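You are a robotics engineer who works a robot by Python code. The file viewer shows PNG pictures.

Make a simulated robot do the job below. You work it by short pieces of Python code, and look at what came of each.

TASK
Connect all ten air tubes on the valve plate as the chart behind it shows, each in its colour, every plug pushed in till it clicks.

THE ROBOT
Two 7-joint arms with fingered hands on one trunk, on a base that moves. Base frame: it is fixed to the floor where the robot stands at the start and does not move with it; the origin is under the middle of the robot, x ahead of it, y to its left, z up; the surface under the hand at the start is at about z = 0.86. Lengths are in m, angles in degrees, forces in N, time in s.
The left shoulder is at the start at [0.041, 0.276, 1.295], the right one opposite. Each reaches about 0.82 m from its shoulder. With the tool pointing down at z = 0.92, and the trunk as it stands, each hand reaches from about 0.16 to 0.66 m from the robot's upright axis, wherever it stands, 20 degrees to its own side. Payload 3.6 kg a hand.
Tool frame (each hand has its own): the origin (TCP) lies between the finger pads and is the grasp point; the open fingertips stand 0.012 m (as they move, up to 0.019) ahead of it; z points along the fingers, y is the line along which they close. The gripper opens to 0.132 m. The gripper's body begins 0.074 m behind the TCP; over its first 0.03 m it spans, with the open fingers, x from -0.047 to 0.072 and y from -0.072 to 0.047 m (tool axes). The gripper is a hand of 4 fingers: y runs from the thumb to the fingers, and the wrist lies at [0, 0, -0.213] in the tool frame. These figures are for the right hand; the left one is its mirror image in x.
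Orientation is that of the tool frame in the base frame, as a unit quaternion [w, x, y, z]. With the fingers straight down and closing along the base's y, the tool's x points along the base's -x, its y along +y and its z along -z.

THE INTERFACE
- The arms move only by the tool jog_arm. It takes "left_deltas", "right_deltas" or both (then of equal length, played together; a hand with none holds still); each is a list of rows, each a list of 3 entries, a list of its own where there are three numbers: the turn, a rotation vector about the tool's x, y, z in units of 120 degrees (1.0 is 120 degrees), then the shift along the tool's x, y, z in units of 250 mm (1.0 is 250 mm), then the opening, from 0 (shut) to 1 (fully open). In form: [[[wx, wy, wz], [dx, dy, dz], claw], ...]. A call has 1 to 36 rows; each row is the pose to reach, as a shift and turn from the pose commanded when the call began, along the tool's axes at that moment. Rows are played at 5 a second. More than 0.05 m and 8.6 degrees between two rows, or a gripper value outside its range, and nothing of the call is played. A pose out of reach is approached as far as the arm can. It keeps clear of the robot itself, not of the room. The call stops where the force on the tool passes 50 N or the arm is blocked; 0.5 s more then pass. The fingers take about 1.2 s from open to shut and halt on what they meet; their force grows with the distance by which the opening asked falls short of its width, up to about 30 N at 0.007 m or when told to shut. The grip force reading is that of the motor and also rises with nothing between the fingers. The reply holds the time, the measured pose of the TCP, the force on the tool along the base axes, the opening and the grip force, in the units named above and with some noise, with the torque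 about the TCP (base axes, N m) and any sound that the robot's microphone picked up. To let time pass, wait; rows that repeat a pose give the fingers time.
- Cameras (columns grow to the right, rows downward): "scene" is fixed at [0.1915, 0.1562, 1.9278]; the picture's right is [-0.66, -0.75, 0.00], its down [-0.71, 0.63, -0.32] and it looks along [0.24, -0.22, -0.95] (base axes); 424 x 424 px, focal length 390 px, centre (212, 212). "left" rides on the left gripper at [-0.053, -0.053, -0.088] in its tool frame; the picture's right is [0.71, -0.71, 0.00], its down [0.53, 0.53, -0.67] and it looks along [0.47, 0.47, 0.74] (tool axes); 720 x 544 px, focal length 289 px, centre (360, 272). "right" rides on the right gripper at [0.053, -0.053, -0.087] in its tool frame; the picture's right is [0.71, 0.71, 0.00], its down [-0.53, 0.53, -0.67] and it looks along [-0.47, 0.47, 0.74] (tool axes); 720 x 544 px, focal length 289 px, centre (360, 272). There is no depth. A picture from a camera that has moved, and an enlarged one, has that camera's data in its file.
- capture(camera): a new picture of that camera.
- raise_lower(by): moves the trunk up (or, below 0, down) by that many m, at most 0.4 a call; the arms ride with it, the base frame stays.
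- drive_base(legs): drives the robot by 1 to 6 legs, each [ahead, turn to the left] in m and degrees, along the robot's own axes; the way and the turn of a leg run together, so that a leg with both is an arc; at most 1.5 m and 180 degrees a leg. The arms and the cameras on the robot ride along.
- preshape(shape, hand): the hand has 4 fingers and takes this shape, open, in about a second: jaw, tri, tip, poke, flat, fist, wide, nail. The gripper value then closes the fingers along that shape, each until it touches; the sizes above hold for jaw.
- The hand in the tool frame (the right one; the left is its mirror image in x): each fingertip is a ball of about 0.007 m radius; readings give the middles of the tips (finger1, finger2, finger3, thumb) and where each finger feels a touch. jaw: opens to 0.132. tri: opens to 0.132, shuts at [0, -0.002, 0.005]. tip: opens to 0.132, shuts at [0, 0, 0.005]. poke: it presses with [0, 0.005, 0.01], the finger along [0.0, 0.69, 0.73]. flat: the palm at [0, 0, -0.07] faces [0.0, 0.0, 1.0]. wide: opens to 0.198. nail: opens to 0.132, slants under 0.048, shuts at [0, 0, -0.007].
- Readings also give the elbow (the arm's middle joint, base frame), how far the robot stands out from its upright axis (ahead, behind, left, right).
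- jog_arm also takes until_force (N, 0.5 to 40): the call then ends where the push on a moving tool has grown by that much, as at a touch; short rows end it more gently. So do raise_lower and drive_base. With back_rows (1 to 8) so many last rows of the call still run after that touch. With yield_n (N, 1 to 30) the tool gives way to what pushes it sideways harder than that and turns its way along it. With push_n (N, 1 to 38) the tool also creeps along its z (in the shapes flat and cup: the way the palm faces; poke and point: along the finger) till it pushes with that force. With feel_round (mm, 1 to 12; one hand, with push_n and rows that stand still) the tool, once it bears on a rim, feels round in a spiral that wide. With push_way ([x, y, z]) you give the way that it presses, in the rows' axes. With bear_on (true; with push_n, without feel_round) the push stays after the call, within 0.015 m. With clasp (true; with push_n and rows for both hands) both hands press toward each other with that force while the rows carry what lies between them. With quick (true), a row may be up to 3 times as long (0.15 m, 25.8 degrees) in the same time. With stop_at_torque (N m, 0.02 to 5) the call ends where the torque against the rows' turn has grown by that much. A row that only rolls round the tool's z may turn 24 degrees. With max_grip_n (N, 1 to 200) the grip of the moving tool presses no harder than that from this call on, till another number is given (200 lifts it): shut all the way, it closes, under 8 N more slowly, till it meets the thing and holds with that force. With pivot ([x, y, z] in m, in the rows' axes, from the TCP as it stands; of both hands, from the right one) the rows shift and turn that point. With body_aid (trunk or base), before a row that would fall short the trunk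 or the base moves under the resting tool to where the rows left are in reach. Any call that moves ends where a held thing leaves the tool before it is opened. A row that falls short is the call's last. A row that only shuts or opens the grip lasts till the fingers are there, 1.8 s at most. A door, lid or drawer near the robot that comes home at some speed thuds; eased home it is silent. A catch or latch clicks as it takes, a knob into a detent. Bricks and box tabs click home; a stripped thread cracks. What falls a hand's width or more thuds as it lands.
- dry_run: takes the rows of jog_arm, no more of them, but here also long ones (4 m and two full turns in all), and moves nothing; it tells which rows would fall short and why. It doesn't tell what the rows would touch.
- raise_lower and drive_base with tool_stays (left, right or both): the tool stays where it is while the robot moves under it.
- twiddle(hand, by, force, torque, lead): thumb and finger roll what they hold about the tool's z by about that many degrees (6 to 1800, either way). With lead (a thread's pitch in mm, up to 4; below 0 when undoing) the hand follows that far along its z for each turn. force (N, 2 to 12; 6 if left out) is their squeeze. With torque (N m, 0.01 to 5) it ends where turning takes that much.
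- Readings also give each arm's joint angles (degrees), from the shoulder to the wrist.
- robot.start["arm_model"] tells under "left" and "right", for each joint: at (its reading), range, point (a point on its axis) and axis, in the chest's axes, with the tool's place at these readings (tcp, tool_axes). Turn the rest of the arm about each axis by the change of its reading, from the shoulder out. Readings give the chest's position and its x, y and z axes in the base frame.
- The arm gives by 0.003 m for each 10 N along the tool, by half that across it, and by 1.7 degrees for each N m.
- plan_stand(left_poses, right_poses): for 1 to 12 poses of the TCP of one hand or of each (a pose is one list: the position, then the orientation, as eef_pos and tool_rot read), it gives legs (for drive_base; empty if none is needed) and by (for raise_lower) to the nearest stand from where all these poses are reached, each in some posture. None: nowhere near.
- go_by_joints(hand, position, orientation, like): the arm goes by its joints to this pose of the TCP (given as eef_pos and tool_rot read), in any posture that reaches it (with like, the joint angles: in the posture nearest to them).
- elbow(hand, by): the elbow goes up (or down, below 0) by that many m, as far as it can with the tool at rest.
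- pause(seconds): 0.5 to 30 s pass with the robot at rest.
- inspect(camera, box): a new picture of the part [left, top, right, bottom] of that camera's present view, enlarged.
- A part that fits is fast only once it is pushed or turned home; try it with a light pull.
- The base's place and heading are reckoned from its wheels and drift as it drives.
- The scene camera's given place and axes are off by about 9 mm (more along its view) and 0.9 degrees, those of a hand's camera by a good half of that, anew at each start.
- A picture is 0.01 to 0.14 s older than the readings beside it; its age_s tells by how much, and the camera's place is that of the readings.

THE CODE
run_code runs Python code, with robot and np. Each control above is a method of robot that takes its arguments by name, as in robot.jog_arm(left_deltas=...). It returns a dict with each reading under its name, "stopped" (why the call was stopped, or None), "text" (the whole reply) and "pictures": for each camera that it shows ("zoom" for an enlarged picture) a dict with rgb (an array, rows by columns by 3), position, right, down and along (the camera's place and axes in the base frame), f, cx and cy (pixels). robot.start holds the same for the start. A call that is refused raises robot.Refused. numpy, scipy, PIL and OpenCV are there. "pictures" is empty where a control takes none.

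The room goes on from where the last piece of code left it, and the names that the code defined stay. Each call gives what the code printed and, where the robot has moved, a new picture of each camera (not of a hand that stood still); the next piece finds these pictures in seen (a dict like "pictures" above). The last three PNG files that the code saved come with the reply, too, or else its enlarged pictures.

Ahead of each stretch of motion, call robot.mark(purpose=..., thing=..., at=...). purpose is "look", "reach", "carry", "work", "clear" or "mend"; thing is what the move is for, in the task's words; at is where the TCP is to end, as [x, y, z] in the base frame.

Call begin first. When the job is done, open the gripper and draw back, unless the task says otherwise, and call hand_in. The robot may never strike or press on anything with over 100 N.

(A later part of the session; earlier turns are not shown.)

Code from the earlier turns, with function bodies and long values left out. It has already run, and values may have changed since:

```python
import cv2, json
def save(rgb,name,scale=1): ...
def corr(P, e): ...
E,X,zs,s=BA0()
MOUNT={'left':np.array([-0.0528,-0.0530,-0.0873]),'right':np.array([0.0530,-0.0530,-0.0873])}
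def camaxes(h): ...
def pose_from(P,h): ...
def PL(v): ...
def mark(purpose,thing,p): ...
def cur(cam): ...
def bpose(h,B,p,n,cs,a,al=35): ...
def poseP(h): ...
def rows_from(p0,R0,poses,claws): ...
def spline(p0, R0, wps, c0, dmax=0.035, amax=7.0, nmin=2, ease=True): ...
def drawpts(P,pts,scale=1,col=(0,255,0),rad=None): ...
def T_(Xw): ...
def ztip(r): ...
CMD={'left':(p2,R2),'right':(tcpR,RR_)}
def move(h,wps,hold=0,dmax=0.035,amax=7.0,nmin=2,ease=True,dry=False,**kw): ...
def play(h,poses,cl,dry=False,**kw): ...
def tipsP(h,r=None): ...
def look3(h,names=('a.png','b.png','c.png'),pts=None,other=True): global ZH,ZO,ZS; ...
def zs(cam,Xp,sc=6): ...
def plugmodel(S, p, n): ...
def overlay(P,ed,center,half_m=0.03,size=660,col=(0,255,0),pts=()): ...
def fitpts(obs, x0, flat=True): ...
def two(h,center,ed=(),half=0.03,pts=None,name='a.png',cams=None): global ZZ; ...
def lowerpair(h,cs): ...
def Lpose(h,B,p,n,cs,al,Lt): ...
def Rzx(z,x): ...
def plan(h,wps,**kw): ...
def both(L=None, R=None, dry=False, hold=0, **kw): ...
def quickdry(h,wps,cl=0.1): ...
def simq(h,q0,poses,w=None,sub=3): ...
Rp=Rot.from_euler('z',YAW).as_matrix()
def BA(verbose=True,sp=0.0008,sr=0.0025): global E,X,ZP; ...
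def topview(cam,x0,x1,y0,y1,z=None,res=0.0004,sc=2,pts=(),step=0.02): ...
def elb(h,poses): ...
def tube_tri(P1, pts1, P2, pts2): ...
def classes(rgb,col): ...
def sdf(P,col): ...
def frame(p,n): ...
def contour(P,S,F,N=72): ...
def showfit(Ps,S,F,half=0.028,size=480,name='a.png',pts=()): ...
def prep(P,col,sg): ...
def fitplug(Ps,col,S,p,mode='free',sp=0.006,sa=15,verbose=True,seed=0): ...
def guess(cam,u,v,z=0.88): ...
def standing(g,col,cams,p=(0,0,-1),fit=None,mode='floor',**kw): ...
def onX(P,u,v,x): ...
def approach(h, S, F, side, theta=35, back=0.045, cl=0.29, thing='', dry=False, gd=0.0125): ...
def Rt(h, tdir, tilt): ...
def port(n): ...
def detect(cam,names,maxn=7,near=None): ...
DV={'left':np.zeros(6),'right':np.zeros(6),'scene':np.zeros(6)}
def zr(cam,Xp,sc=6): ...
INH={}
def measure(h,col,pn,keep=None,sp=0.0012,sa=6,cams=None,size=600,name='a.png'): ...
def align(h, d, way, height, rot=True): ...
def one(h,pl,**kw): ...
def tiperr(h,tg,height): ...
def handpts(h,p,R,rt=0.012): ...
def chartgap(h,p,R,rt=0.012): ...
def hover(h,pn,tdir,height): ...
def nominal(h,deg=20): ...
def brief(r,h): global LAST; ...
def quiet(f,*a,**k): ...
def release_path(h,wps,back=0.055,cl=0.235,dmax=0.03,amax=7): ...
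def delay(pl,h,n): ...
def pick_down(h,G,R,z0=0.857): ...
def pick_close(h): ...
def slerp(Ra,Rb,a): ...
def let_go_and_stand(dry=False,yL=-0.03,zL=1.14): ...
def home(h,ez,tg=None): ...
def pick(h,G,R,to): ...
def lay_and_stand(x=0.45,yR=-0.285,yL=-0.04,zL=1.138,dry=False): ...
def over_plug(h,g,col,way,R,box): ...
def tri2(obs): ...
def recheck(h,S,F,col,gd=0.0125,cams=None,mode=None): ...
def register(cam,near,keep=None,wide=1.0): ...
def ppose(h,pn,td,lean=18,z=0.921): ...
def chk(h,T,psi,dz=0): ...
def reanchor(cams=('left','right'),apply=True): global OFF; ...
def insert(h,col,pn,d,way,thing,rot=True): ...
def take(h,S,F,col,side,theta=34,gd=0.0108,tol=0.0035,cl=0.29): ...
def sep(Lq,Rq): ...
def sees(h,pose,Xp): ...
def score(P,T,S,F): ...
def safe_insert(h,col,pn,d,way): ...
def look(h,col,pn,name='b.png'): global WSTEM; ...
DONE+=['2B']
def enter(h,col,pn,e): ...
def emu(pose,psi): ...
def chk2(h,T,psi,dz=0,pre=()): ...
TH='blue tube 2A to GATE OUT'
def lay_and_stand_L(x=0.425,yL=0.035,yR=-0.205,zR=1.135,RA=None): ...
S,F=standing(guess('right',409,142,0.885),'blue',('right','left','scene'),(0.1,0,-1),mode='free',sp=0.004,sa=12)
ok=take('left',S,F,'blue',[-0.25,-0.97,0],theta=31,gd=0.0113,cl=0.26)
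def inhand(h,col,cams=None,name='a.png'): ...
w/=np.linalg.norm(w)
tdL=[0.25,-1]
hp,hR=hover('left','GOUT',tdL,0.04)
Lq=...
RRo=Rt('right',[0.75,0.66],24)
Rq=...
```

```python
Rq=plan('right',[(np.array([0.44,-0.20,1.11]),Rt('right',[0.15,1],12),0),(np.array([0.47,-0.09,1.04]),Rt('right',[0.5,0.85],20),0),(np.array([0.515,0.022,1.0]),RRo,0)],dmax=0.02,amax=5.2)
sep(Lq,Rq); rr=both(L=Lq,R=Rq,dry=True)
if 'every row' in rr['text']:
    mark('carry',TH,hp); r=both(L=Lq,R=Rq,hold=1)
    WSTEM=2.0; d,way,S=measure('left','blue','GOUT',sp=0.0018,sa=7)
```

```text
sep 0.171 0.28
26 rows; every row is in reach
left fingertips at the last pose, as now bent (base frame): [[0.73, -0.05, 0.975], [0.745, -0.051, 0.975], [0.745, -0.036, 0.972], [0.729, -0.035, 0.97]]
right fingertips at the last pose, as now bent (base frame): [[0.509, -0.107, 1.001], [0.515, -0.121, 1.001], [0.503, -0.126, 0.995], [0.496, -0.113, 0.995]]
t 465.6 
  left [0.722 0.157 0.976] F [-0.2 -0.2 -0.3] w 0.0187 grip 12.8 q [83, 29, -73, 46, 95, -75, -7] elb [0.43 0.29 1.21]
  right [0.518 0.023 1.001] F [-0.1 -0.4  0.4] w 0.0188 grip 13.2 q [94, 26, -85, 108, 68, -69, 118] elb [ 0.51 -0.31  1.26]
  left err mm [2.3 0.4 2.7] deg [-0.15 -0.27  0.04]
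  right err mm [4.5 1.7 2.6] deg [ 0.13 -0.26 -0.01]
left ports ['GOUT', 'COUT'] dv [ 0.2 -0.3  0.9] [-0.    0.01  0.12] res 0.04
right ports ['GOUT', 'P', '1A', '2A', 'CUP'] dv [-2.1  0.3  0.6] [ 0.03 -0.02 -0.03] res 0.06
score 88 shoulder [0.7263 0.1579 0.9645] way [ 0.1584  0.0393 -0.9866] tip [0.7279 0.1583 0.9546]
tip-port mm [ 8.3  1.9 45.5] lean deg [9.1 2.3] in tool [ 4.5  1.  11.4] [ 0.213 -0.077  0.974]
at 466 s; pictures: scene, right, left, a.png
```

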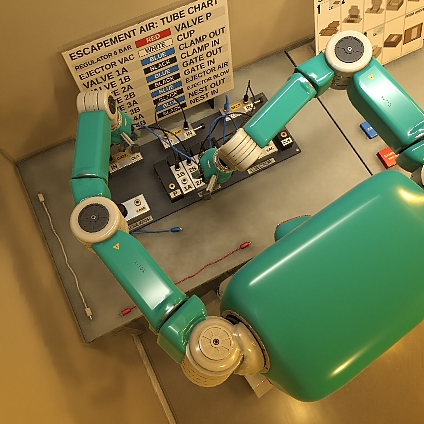

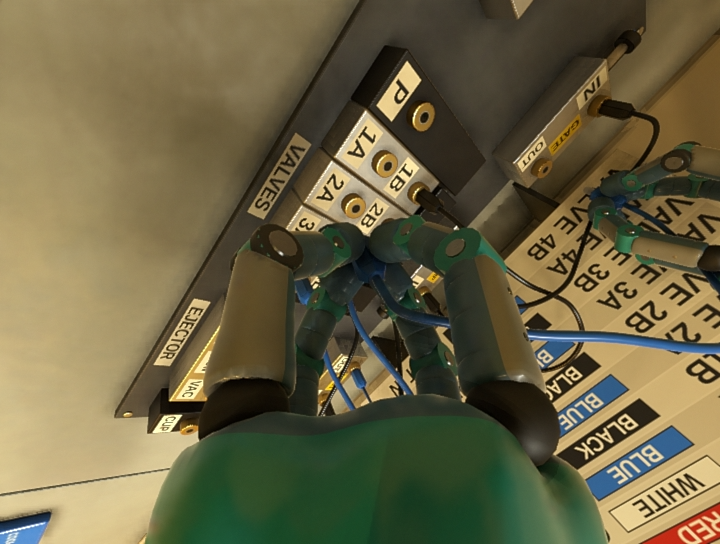

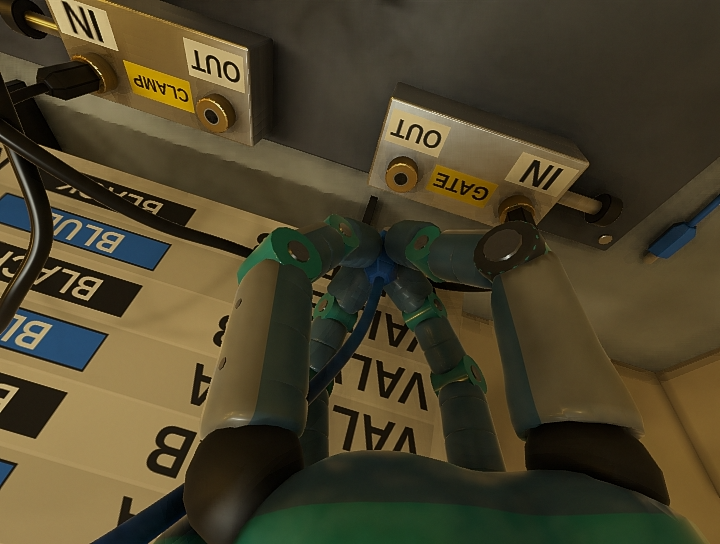

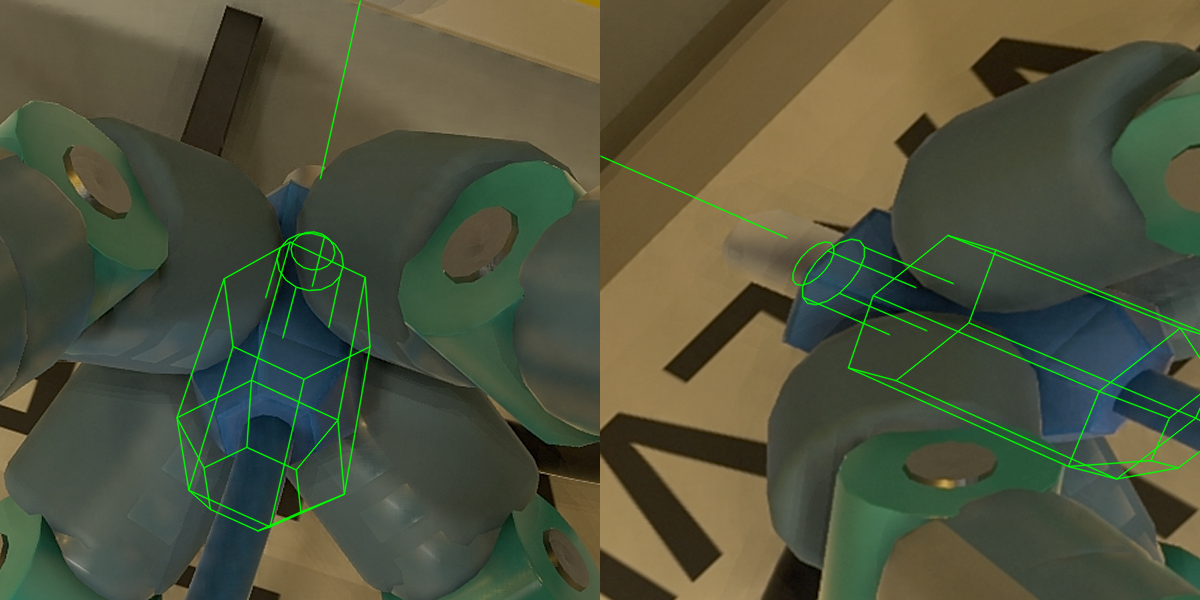

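```python
w=np.array([0.1,-0.19,0.977]); w/=np.linalg.norm(w); INH['left']=(np.array([0.002,-0.0035,0.017]),frame(w,INH['left'][1][:,2]))
d,way,S=measure('left','blue','GOUT',sp=0.0008,sa=5)
a=robot.inspect(camera='right',box=[480,80,720,330])['pictures']['zoom']['rgb']; b=robot.inspect(camera='scene',box=[85,95,205,215])['pictures']['zoom']['rgb']
save(np.hstack([cv2.resize(a,(int(a.shape[1]*700/a.shape[0]),700)),cv2.resize(b,(700,700))]),'b.png')
```

```text
left ports ['GOUT', 'COUT'] dv [ 0.2 -0.3  1. ] [-0.    0.01  0.14] res 0.02
right ports ['GOUT', 'P', '1A', '2A', 'CUP'] dv [-2.2  0.3  0.6] [ 0.04 -0.01 -0.03] res 0.05
score 107 shoulder [0.7235 0.1568 0.9592] way [ 0.0373 -0.0141 -0.9992] tip [0.7239 0.1566 0.9492]
tip-port mm [ 4.3  0.2 40.1] lean deg [ 2.1 -0.8] in tool [ 2.6 -1.9 16.4] [ 0.106 -0.156  0.982]
at 466 s; pictures: a.png, b.png
```

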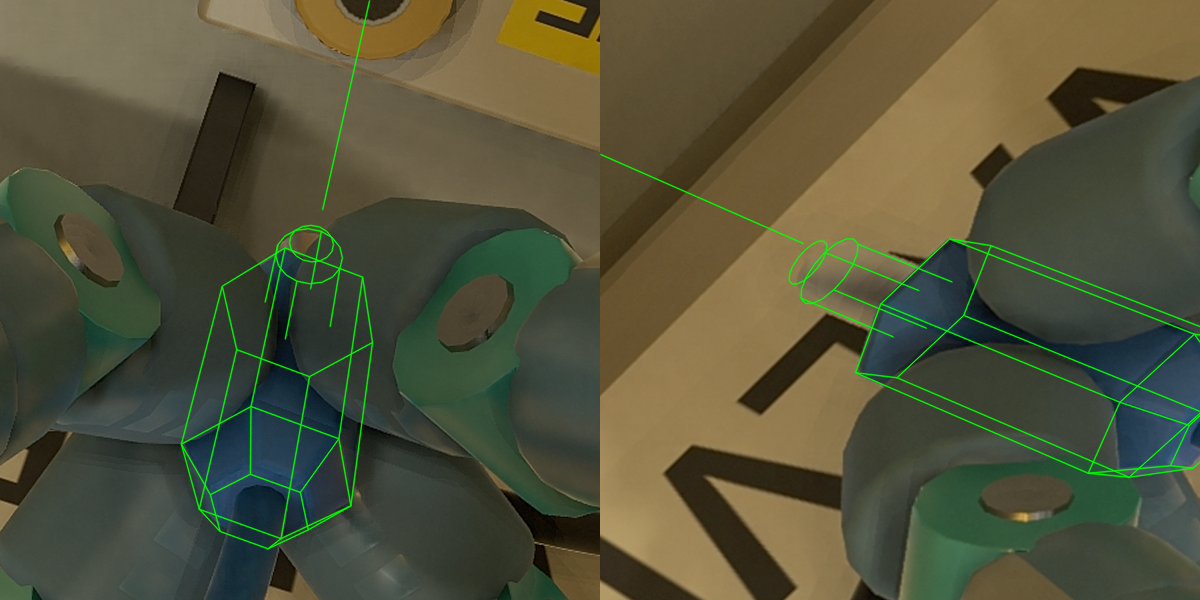

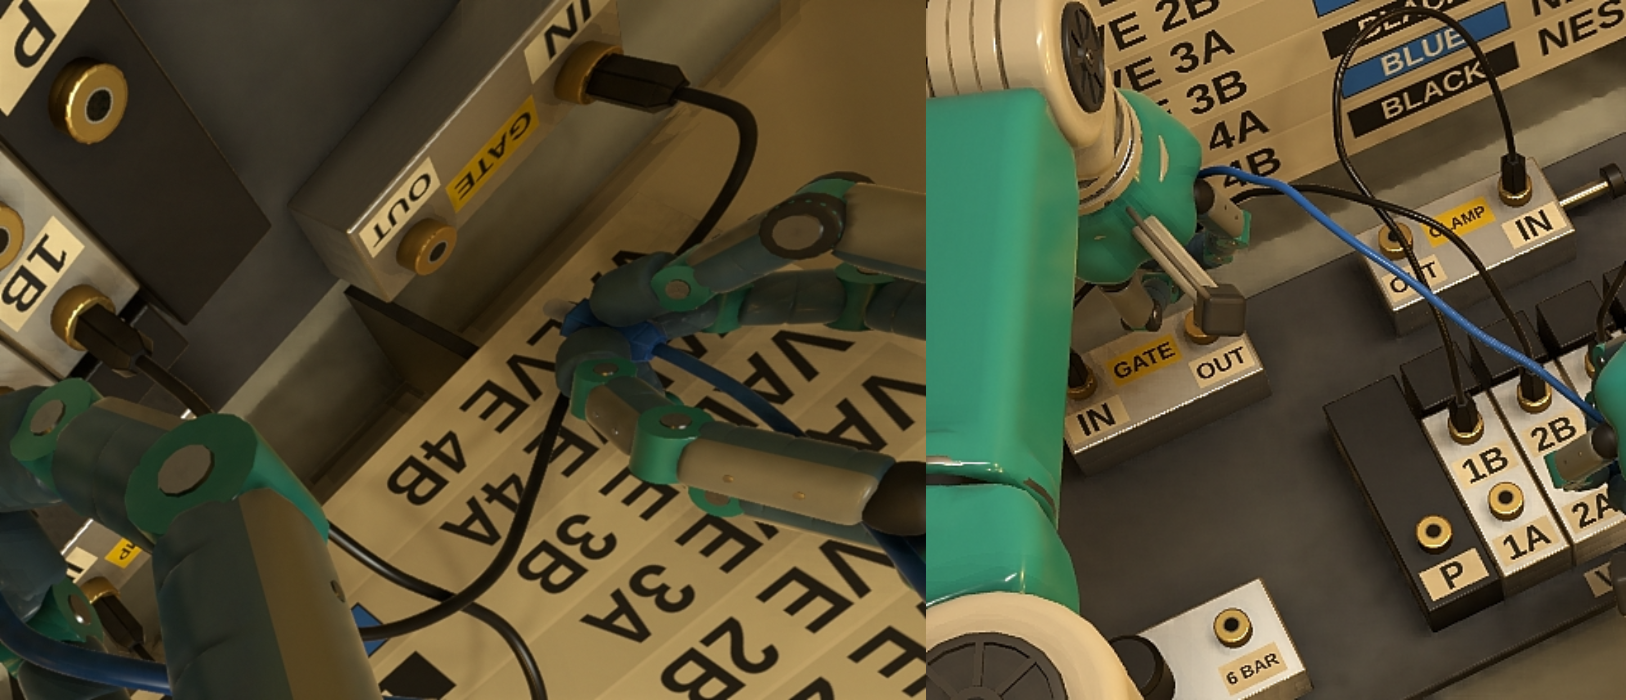

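```python
ok=safe_insert('left','blue','GOUT',d,way)
```

```text
every row is in reach 0.01 0.0076
t 467.8 
  left [0.72  0.157 0.939] F [ 0.2 -0.1 -0.8] w 0.0187 grip 13.5 q [80, 25, -74, 40, 94, -75, -10] elb [0.43 0.28 1.19]
  left err mm [ 0.7 -0.9 -0.1] deg [-0.04 -0.02 -0.08]
left ports ['COUT'] dv [ 0.4 -0.1  1.2] [-0.02  0.03  0.14]  | right ports ['GOUT', 'P', '1A', '2A', 'CUP'] dv [-2.1  0.3  
tip-port mm [ 1.  -0.4  3.3] lean deg [ 0.4 -0.1] in tool [ 2.8 -2.  16.3] [ 0.108 -0.149  0.983]
t 469.2 
  left [0.717 0.157 0.933] F [0.6 1.  4.1] w 0.0188 grip 12.6 q [79, 25, -74, 41, 94, -74, -10] elb [0.43 0.28 1.18]
  left err mm [-1.  -0.3  1.2] deg [-0.03 -0.25  0.02]
left ports ['COUT'] dv [-0.1  0.2  1. ] [-0.03 -0.    0.11]  | right ports ['P', '1A', '2A', 'CUP'] dv [-2.2  0.4  0.6] [ 0
tip-port mm [-0.9  0.1 -3.4] lean deg [ 1.2 -0.1] in tool [ 2.9 -1.9 16. ] [ 0.114 -0.142  0.983]
t 470.9  heard: snap
  left [0.718 0.157 0.924] F [ 0.8  0.4 14.3] w 0.0197 grip 12.8 q [79, 24, -73, 39, 94, -73, -11] elb [0.42 0.27 1.17]
  left err mm [-0.1 -0.9  6.9] deg [-0.09 -0.53 -0.12]
SNAP
at 471 s; pictures: scene, left, b.png
```

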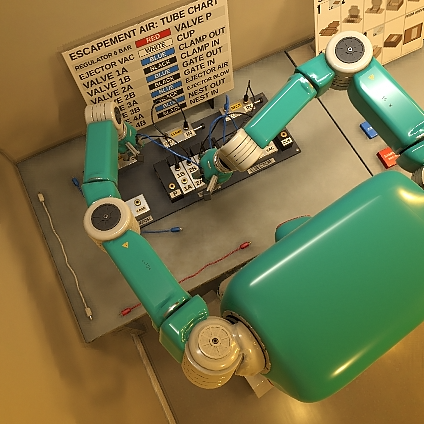

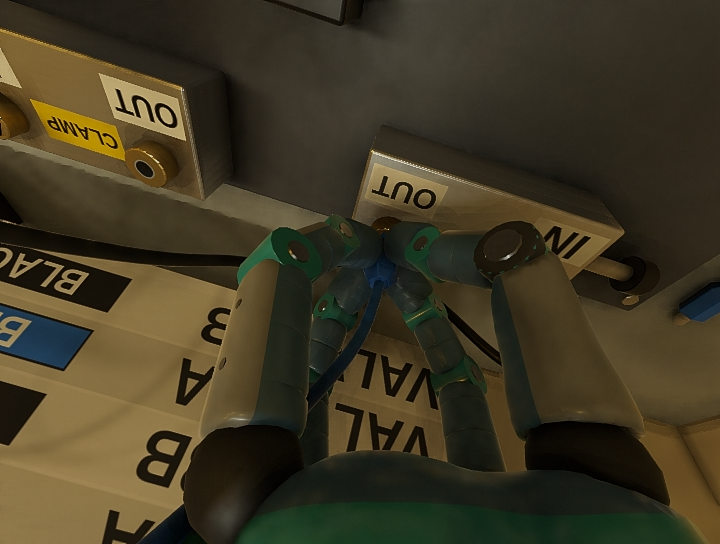

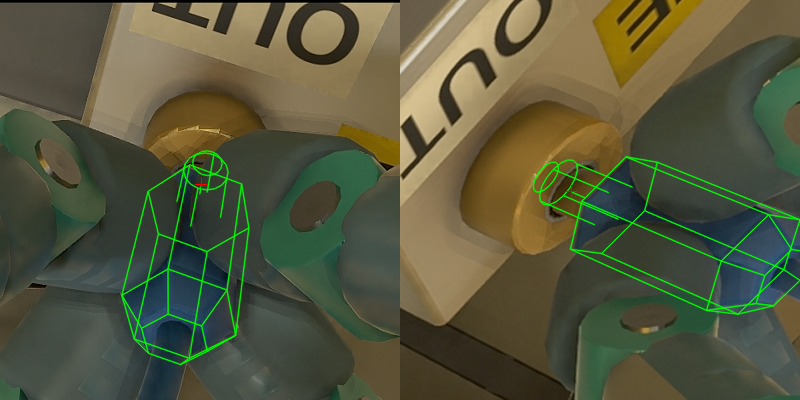

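```python
DONE+=['GOUT']
pl_,Rl=poseP('left'); RLo=Rt('left',[0.1,-1],10)
Lq=release_path('left',[(np.array([0.685,0.19,1.035]),slerp(Rl,RLo,0.5),0.235),(np.array([0.605,0.205,0.985]),RLo,0.235)],back=0.07,dmax=0.022)
CMD['right']=poseP('right'); pR,RR=CMD['right']
td=[1,0.1]; hp,hR=hover('right','2A',td,0.028)
Rq=plan('right',[(hp+[-0.012,0,0.01],hR,0),(hp,hR,0)],dmax=0.011,amax=5)
o=elb('left',Lq[0]); rr=both(L=Lq,R=delay(Rq,'right',5),dry=True); t_=quickdry('right',Rq[0]+[hover('right','2A',td,-0.02)]); print(t_)
if 'every row' in rr['text'] and 'every row' in t_:
    mark('carry',TH,hp); r=both(L=Lq,R=delay(Rq,'right',5),hold=1)
    d,way,S=measure('right','blue','2A',sp=0.0012,sa=6)
```

```text
left elbow min [0.364 0.273 1.181] max [0.424 0.406 1.238] q end [ 75.  52. -72.  85.  95. -78.   0.] q6 range -84.0 -73.0 q2min 24.0
16 rows; every row is in reach
left fingertips at the last pose, as now bent (base frame): [[0.631, 0.03, 0.983], [0.644, 0.026, 0.983], [0.647, 0.041, 0.981], [0.632, 0.044, 0.981]]
right fingertips at the last pose, as now bent (base frame): [[0.559, -0.123, 0.962], [0.555, -0.138, 0.962], [0.542, -0.135, 0.957], [0.544, -0.121, 0.957]]
every row is in reach
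t 475.2 
  left [0.604 0.206 0.985] F [ 0.6 -0.7  1. ] w 0.0305 grip 0.1 q [77, 53, -74, 86, 97, -77, 0] elb [0.36 0.41 1.23]
  right [0.565 0.022 0.962] F [0.8 0.3 0.5] w 0.0187 grip 13.4 q [92, 16, -87, 90, 68, -79, 144] elb [ 0.5  -0.26  1.23]
  left err mm [-2.3  1.  -1.1] deg [-0.13  0.04 -0.19]
  right err mm [ 1.9 -0.2  0.3] deg [-0.16 -0.04 -0.29]
right ports ['2A', '1A', 'P', 'COUT'] dv [-0.6  1.1  0.5] [-0.02  0.04 -0.1 ] res 0.05
left ports ['2A', '1A', 'P', 'COUT'] dv [ 0.8  1.2 -0. ] [ 0.05 -0.03 -0.03] res 0.11
score 69 shoulder [0.5649 0.0253 0.9469] way [ 0.0671  0.1328 -0.9889] tip [0.5655 0.0267 0.937 ]
tip-port mm [ 1.7  2.2 27.8] lean deg [3.8 7.6] in tool [-1.5 -6.  15. ] [-0.108 -0.304  0.947]
at 475 s; pictures: scene, right, left, a.png
```

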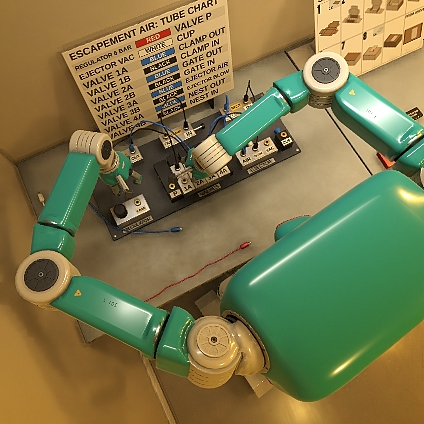

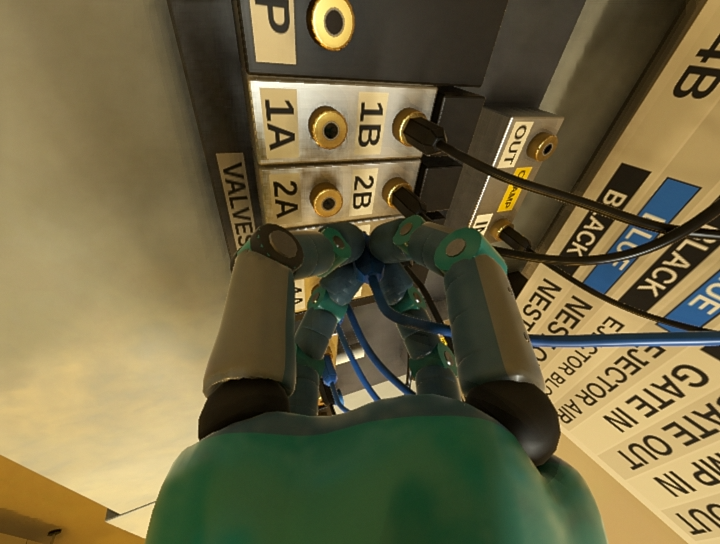

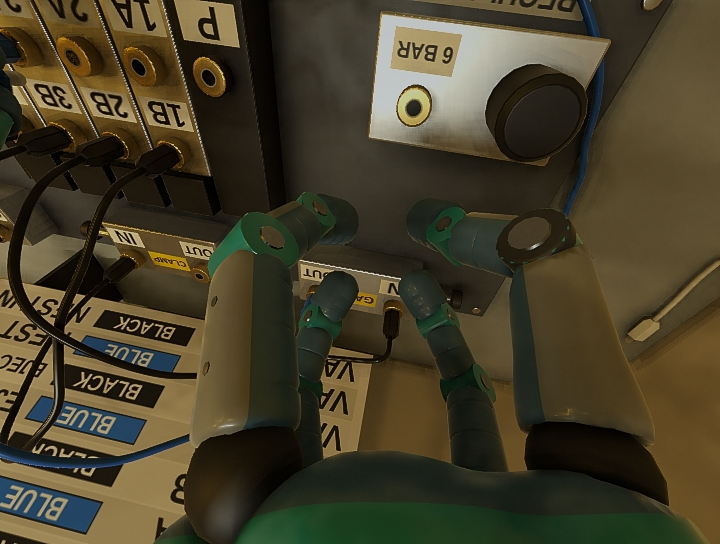

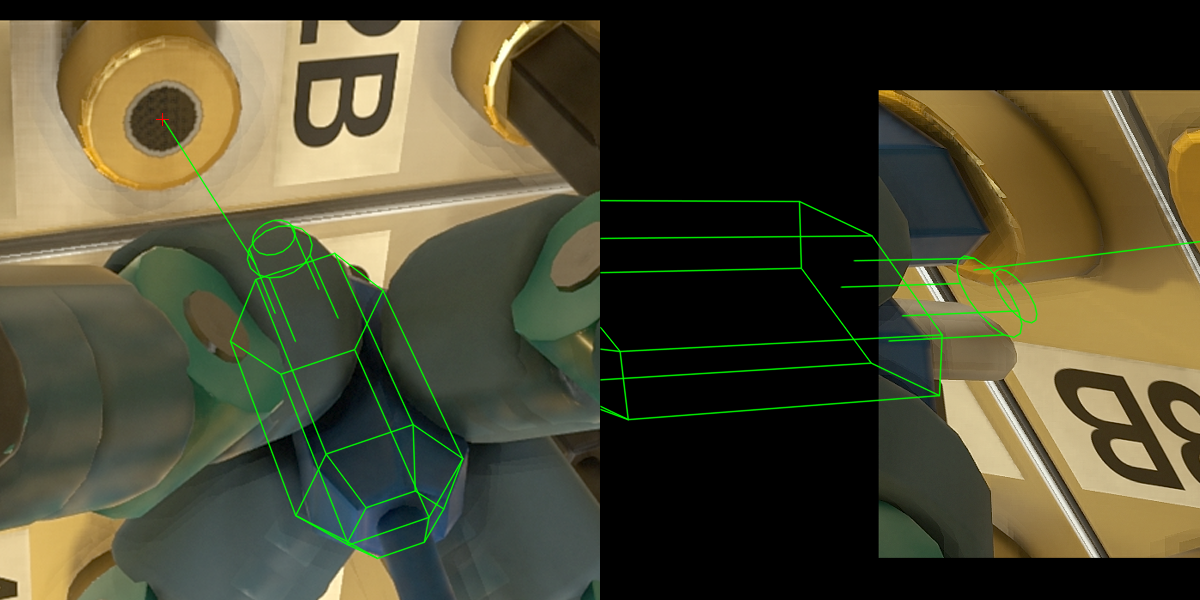

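```python
def measure2(h,col,pn,cams=None,size=600,name='a.png',cands=None):
    o='right' if h=='left' else 'left'; P_=port(pn); cams=cams or (h,o)
    for c in cams: register(c,P_)
    Pown=cur(h); p0,R0=pose_from(Pown,h)
    Pa,Pb=corr(Pown,E[h]),corr(Pown,E[h]+DV[h]); A=np.stack([Pa['right'],Pa['down'],Pa['along']],1); B=np.stack([Pb['right'],Pb['down'],Pb['along']],1); dR=B@A.T
    p=PL(Pb['position']+dR@(p0-Pa['position'])); R=Rp.T@dR@R0
    St,Ft=INH[h]; S=p+R@St; F=R@Ft
    Ps=[zr(c,S-0.005*F[:,0],4 if c==h else 6) for c in cams]
    if cands is None:
        cands=[INH[h]]
        for deg in (6,13,20):
            a,b=nominal(h,deg); cands+=[(a-0.002*b[:,0],b),(a+0.0005*b[:,0],b)]
    res=[]
    for k,(St,Ft) in enumerate(cands):
        (S,F),txt=quiet(fitplug,Ps,col,p+R@St,R@Ft[:,0],'free',sp=0.001,sa=5,seed=k); res.append((float(txt.split()[1]),S,F))
    res.sort(key=lambda a:-a[0])
    for sc,S,F in res[:4]: print(sc,((S+0.010*F[:,0]-P_)*1000).round(1),np.degrees(F[:2,0]).round(1))
    sc,S,F=res[0]
    INH[h]=((S-p)@R,R.T@F); tip=S+0.010*F[:,0]
    ed=plugmodel(S,F[:,0],F[:,2])+[(P_,P_+[0,0,max(tip[2]-P_[2],0.002)])]
    save(np.hstack([overlay(P,ed,S+0.002*F[:,0],0.026,size,pts=[P_]) for P in Ps]),name)
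    print('tip-port mm',((tip-P_)*1000).round(1),'lean deg',np.degrees(F[:2,0]).round(1),'in tool',(INH[h][0]*1000).round(1),INH[h][1][:,0].round(3))
    return tip-P_,F[:,0],S
d,way,S=measure2('right','blue','2A')
```

```text
right ports ['2A', '1A', 'P', 'COUT'] dv [-0.7  1.2  0.6] [-0.02  0.06 -0.1 ] res 0.04
left ports ['2A', '1A', 'P', 'COUT'] dv [ 0.9  1.3 -0. ] [ 0.08 -0.05 -0.03] res 0.08
81.0 [ 6.4 -1.6 27.3] [9.6 3.3]
80.0 [ 6.3  0.6 29.1] [11.3  4. ]
74.0 [-1.   4.9 27.5] [-0.7 13.3]
69.0 [ 1.8  1.3 26.7] [2.8 8. ]
tip-port mm [ 6.4 -1.6 27.3] lean deg [9.6 3.3] in tool [-1.8 -1.5 16.8] [-0.105 -0.182  0.978]
at 475 s; pictures: a.png
```

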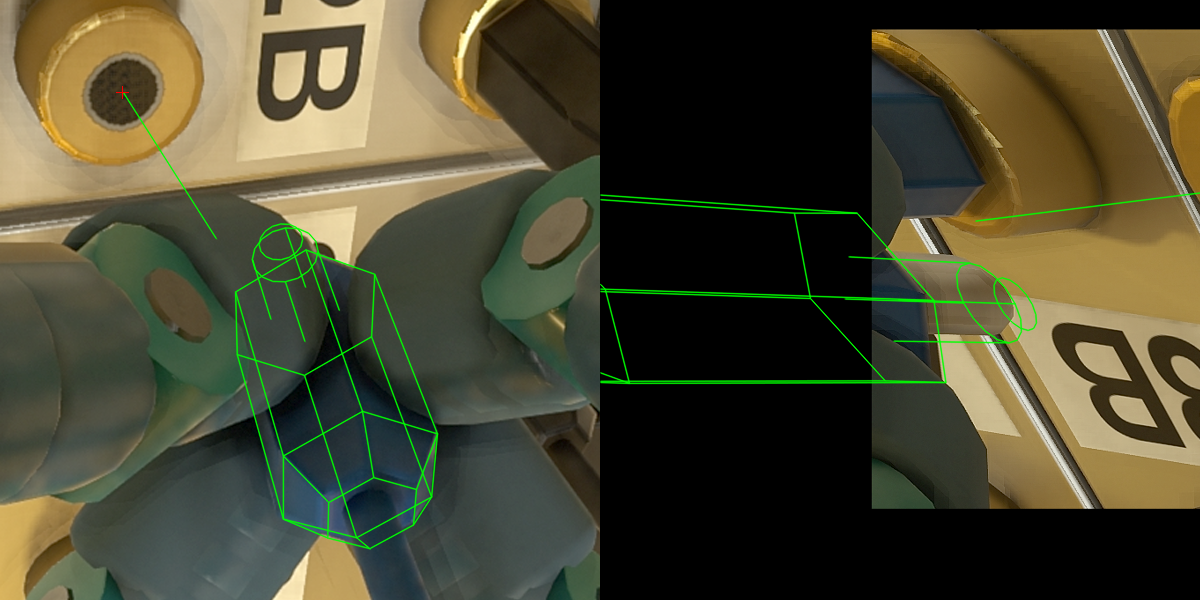

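```python
h='right'; d=np.array([0.0063,-0.0005,0.028]); CMD[h]=poseP(h)
tg=align(h,d,way,0.005); mark('work',TH,align(h,d,way,-0.010)[0])
print(quickdry(h,[tg,align(h,d,way,-0.019)]))
r=one(h,plan(h,[tg],dmax=0.008,amax=2.5),hold=1)
WSTEM=1.0; d,way,S=measure2('right','blue','2A')
```

```text
every row is in reach
t 477.1 
  right [0.561 0.026 0.94 ] F [-0.   0.4 -0.3] w 0.0187 grip 13.5 q [89, 12, -85, 80, 77, -80, 133] elb [ 0.5  -0.25  1.21]
  right err mm [-0.7  1.  -1. ] deg [ 0.09 -0.06  0.07]
right ports ['1A', 'COUT'] dv [-0.7  1.4  0.5] [-0.05  0.05 -0.04] res 0.04
left ports ['2A', '1A', 'P', 'COUT'] dv [ 0.9  1.3 -0. ] [ 0.09 -0.06 -0.04] res 0.03
82.0 [-0.7 -0.1  5.6] [ 1.8 -3.7]
79.0 [-1.1 -0.5  4.5] [ 0.2 -2. ]
79.0 [-0.9 -0.8  4.5] [ 0.6 -2.8]
78.0 [-1.1 -0.2  4.7] [ 0.3 -2. ]
tip-port mm [-0.7 -0.1  5.6] lean deg [ 1.8 -3.7] in tool [-1.3 -2.  14.9] [-0.137 -0.118  0.983]
at 477 s; pictures: scene, right, a.png
```

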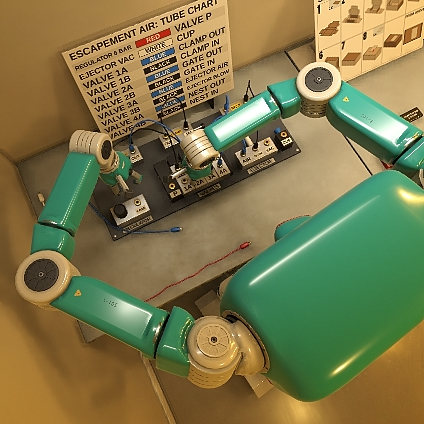

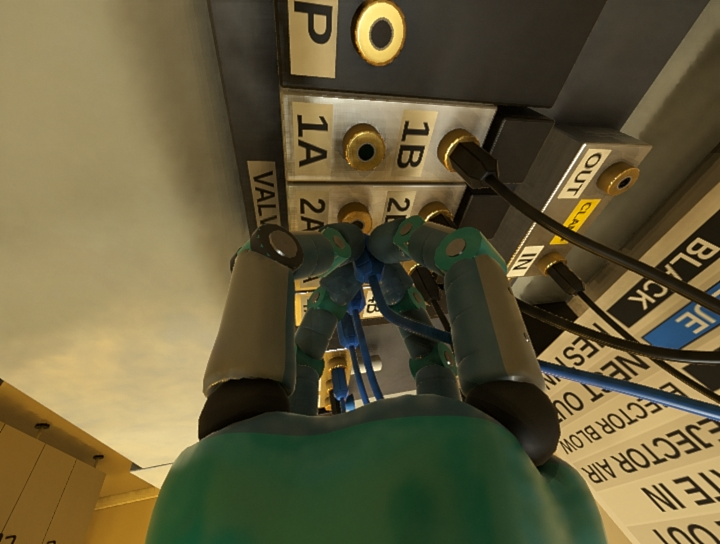

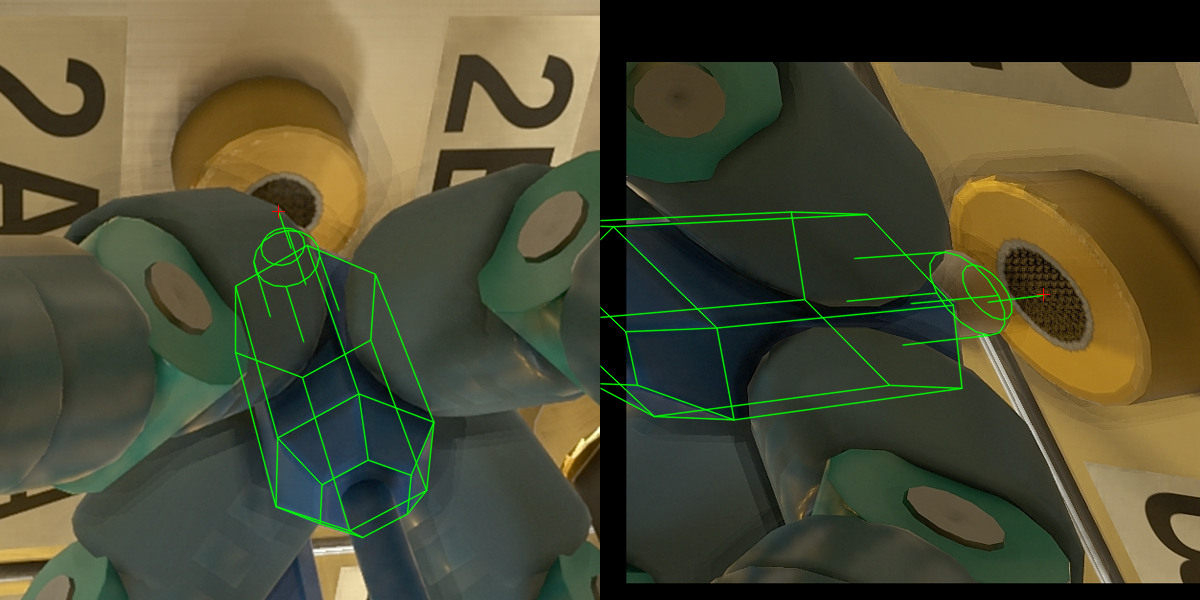

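```python
ok=enter('right','blue','2A',np.array([-0.0008,-0.0004,0.005]))
```

```text
t 478.9 
  right [0.563 0.026 0.93 ] F [ 0.5 -0.2  4.2] w 0.0187 grip 13.0 q [88, 12, -85, 79, 76, -80, 133] elb [ 0.5  -0.25  1.2 ]
  right err mm [-1.1 -0.4  2. ] deg [ 0.09 -0.14 -0.04]
right ports ['1A', 'COUT'] dv [-0.6  0.1  0.4] [ 0.01  0.06  | left ports ['1A', 'P', 'COUT'] dv [0.9 1.4 0. ] [ 0.09 -0.06
tip-port mm [ 0.3  0.1 -2.7] lean deg [ 3.1 -3.3] in tool [-0.9 -1.7 14.9] [-0.118 -0.105  0.987]
t 480.6  heard: snap
  right [0.562 0.025 0.924] F [ 1.4 -2.1 14.3] w 0.0188 grip 13.0 q [87, 12, -86, 78, 75, -79, 133] elb [ 0.49 -0.25  1.2 ]
  right err mm [-1.4 -0.4  6.2] deg [ 0.15 -0.49  0.01]
SNAP
at 481 s; pictures: scene, right, b.png
```

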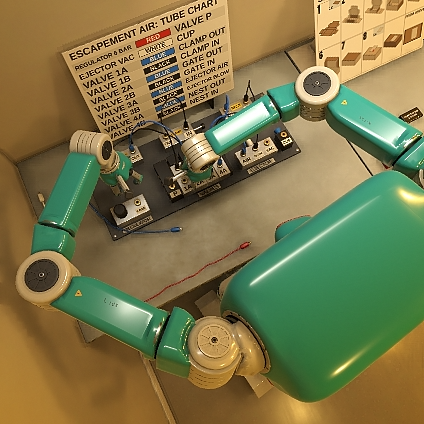

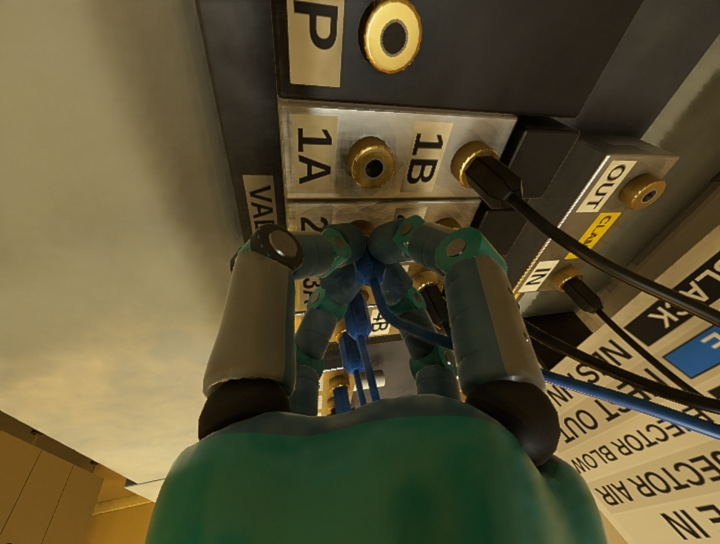

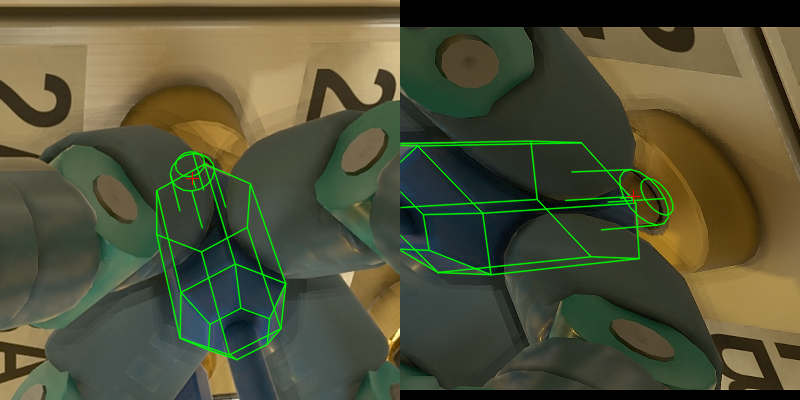

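```python
DONE+=['2A']
def plane(h,p,xd,a,b):
    R=Rzx([0,0,-1],xd); c=np.array(p)+R@MOUNT[h]; A=R@camaxes(h)
    ray=lambda uv:A@np.array([(uv[0]-360)/289,(uv[1]-272)/289,1]); n=np.cross(ray(a),ray(b)); n/=np.linalg.norm(n); return n,n@c
def atz(pls,z):
    A=np.array([n[:2] for n,d_ in pls]); b=np.array([d_-n[2]*z for n,d_ in pls]); x,res,_,sv=np.linalg.lstsq(A,b,rcond=None); return x.round(3),np.abs(A@x-b).max().round(4),sv.round(2)
V1=('right',(0.368,-0.074,0.934),[0.11,1,0]);V2=('right',(0.366,-0.072,0.860),[0.11,1,0]);V3=('right',(0.341,-0.179,0.934),[0.12,1,0]);V4=('right',(0.342,-0.178,0.891),[0.175,1,0])
thick=[plane(*V1,(0,157),(270,30)),plane(*V2,(0,145),(200,58))]; thin=[plane(*V1,(0,108),(240,88)),plane(*V2,(0,122),(185,103))]; thin2=[plane(*V1,(0,262),(165,155)),plane(*V2,(0,265),(165,155))]
r1=[plane(*V3,(0,18),(305,50)),plane(*V4,(0,20),(305,50))]; r2=[plane(*V3,(0,150),(305,52)),plane(*V4,(0,180),(305,53))]
for n1,a in (('thick',thick),('thin',thin),('thin2',thin2)):
    for n2,b in (('r1',r1),('r2',r2)): print(n1,n2,[atz(a+b,z) for z in (0.3,0.86,1.1)])
print(atz(thick,0.86),atz(thick,0.5))
```

```text
thick r1 [(array([ 0.081, -0.326]), np.float64(0.0102), array([1.95, 0.43])), (array([ 0.194, -0.196]), np.float64(0.0057), array([1.95, 0.43])), (array([ 0.243, -0.141]), np.float64(0.0038), array([1.95, 0.43]))]
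thick r2 [(array([-0.422, -1.094]), np.float64(0.0167), array([2.  , 0.08])), (array([-0.08 , -0.615]), np.float64(0.0093), array([2.  , 0.08])), (array([ 0.067, -0.41 ]), np.float64(0.0062), array([2.  , 0.08]))]
thin r1 [(array([ 0.254, -0.218]), np.float64(0.0052), array([1.97, 0.2 ])), (array([ 0.079, -0.268]), np.float64(0.0096), array([1.97, 0.2 ])), (array([ 0.003, -0.289]), np.float64(0.0115), array([1.97, 0.2 ]))]
thin r2 [(array([ 0.256, -0.216]), np.float64(0.0028), array([1.98, 0.16])), (array([0.474, 0.105]), np.float64(0.008), array([1.98, 0.16])), (array([0.568, 0.242]), np.float64(0.0116), array([1.98, 0.16]))]
thin2 r1 [(array([ 0.243, -0.226]), np.float64(0.0051), array([1.91, 0.57])), (array([ 0.259, -0.157]), np.float64(0.0037), array([1.91, 0.57])), (array([ 0.265, -0.127]), np.float64(0.0031), array([1.91, 0.57]))]
thin2 r2 [(array([ 0.234, -0.245]), np.float64(0.0036), array([1.99, 0.22])), (array([ 0.235, -0.208]), np.float64(0.0018), array([1.99, 0.22])), (array([ 0.236, -0.192]), np.float64(0.0011), array([1.99, 0.22]))]
(array([ 0.304, -0.029]), np.float64(0.0), array([1.41, 0.02])) (array([ 0.284, -0.033]), np.float64(0.0), array([1.41, 0.02]))
at 481 s; pictures: none, as the robot has not moved
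```

```python
CMD['right']=poseP('right'); CMD['left']=poseP('left')
for td in ([0.45,0.9],[0.7,0.7],[0.9,0.45],[1,0]):
    print('COUT',td,[(ln,chk2('right',ppose('right','COUT',td,ln,0.915),0,0,[(np.array([0.62,0.03,1.1]),Rt('right',td,ln))]),chartgap('right',*ppose('right','COUT',td,ln,0.922))) for ln in (8,14,20)])
for td in ([0,1],[0.3,1],[0.7,0.7],[1,0.15]):
    print('P',td,[(ln,chk2('right',ppose('right','P',td,ln,0.915),0)) for ln in (8,14,20)],'1A',[(ln,chk2('right',ppose('right','1A',td,ln,0.915),0)) for ln in (8,14,20)])
e4=np.array([0.36,0.93,0]); RA=Rzx([0,0,-1],-np.array([0.24,0.97,0])); pL,RL_=CMD['left']
Rm=[Rzx([0,0,-1],[np.cos(a),np.sin(a),0]) for a in np.radians([256,256,285,330,375,420,450])]
seq=[(np.array([0.53,0.18,1.0]),slerp(RL_,RA,0.5))]+[(np.array(p),R) for p,R in zip(((0.456,0.143,0.935),(0.456,0.143,0.857),(0.43,0.06,0.93),(0.44,-0.0,1.03),(0.46,-0.02,1.12),(0.45,-0.03,1.17),(0.44,-0.03,1.195)),Rm)]
o=elb('left',seq)
for a in o: print(a[0].round(0),a[1].round(2))
print(quickdry('left',seq))
```

```text
COUT [0.45, 0.9] [(8, '0.047', 0.0023), (14, '0.014', 0.0048), (20, 'ok', 0.0072)]
COUT [0.7, 0.7] [(8, '0.039', 0.0014), (14, '0.006', 0.005), (20, 'ok', 0.0085)]
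COUT [0.9, 0.45] [(8, '0.038', 0.0046), (14, '0.005', 0.0088), (20, 'ok', 0.0132)]
COUT [1, 0] [(8, '0.053', 0.0154), (14, '0.026', 0.0191), (20, '0.003', 0.0209)]
P [0, 1] [(8, 'ok'), (14, 'ok'), (20, 'ok')] 1A [(8, 'ok'), (14, 'ok'), (20, 'ok')]
P [0.3, 1] [(8, 'ok'), (14, 'ok'), (20, 'ok')] 1A [(8, 'ok'), (14, 'ok'), (20, 'ok')]
P [0.7, 0.7] [(8, 'ok'), (14, 'ok'), (20, 'ok')] 1A [(8, 'ok'), (14, 'ok'), (20, 'ok')]
P [1, 0.15] [(8, 'ok'), (14, 'ok'), (20, 'ok')] 1A [(8, 'ok'), (14, 'ok'), (20, 'ok')]
left elbow min [0.354 0.248 1.157] max [0.431 0.418 1.331] q end [ 103.   27.  -57.  101.  109. -104.   92.] q6 range -104.0 -74.0 q2min 25.0
[ 77.  55. -73. 103.  96. -83. -63.] [0.35 0.42 1.23]
[  73.   52.  -80.  120.   79.  -80. -118.] [0.36 0.41 1.2 ]
[  66.   47.  -85.  114.   70.  -74. -119.] [0.36 0.4  1.16]
[ 72.  37. -77. 120.  75. -87. -76.] [0.4  0.35 1.17]
[ 82.  28. -66. 113.  87. -97. -27.] [0.42 0.29 1.21]
[  92.   25.  -59.  104.   97. -103.   15.] [0.43 0.26 1.26]
[  99.   26.  -57.  101.  104. -104.   61.] [0.43 0.25 1.3 ]
[ 103.   27.  -57.  101.  109. -104.   92.] [0.42 0.25 1.33]
left hand would fall short: row 5, 6, 7, 8 (row 5: the arm would meet the other arm; short by 0.012 m and 5.0 degrees; another posture of the arm reaches the last pose; with body_aid the robot looks for a place from which the rows
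at 481 s; pictures: scene
```

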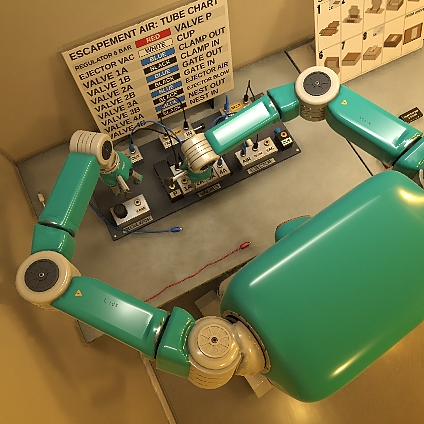

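```python
TH='blue tube 1A to CLAMP OUT'
pl_,Rl=poseP('right'); RRw=Rt('right',[0,1],22)
Rq=release_path('right',[(np.array([0.505,0.0,1.01]),slerp(Rl,RRw,0.25),0.25),(np.array([0.46,-0.12,1.02]),slerp(Rl,RRw,0.75),0.29),(np.array([0.45,-0.235,0.985]),RRw,0.29)],back=0.045,dmax=0.028)
CMD['left']=poseP('left'); pL,RL_=CMD['left']; RA=Rzx([0,0,-1],-np.array([0.22,0.975,0]))
Lq=plan('left',[(np.array([0.525,0.165,0.99]),slerp(RL_,RA,0.55),0.5),(np.array([0.456,0.143,0.935]),RA,1.0)],dmax=0.02,amax=7.5)
Lq2=delay(Lq,'left',6); sep(Lq2,Rq); o=elb('left',Lq[0]); rr=both(L=Lq2,R=Rq,dry=True)
if 'every row' in rr['text'] and max(a[1][1] for a in o)<0.42:
    mark('reach',TH,[0.456,0.143,0.86]); r=both(L=Lq2,R=Rq); WSTEM=0
    if not r['stopped']: G=over_plug('left',(0.456,0.143),'blue',[-0.36,-0.93,0],RA,(0.39,0.53,0.02,0.27))
```

```text
sep 0.187 0.401
left elbow min [0.36  0.408 1.206] max [0.362 0.41  1.229] q end [  74.   52.  -81.  120.   80.  -79. -117.] q6 range -83.0 -77.0 q2min 52.0
29 rows; every row is in reach
left fingertips at the last pose, as now bent (base frame): [[0.49, 0.032, 0.93], [0.461, 0.023, 0.93], [0.47, -0.006, 0.929], [0.5, 0.003, 0.929]]
right fingertips at the last pose, as now bent (base frame): [[0.365, -0.338, 0.981], [0.38, -0.342, 0.981], [0.376, -0.355, 0.975], [0.362, -0.352, 0.975]]
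t 487.2 
  left [0.46  0.143 0.935] F [-0.1 -0.3 -0.3] w 0.1303 grip 0.1 q [73, 52, -79, 120, 80, -81, -117] elb [0.36 0.41 1.2 ]
  right [ 0.449 -0.236  0.981] F [ 0.1 -0.6  0.2] w 0.0378 grip 0.0 q [73, 80, -83, 140, 86, -52, 38] elb [ 0.39 -0.59  1.26]
  left err mm [ 4.2  0.7 -0.8] deg [-0.11 -0.    0.15]
  right err mm [-0.8 -0.2 -4.6] deg [-0.19  0.53  0.12]
t 488.1 
  left [0.46  0.142 0.934] F [ 0.4 -0.1  0. ] w 0.1316 grip 0.1 q [73, 52, -79, 120, 80, -81, -117] elb [0.36 0.41 1.2 ]
score 97 shoulder [0.4517 0.1349 0.866 ] way [-0.3289 -0.9444  0.    ] tip [0.4484 0.1254 0.866 ]
[0.4555 0.1457 0.866 ]
at 488 s; pictures: scene, right, left, a.png, b.png
```

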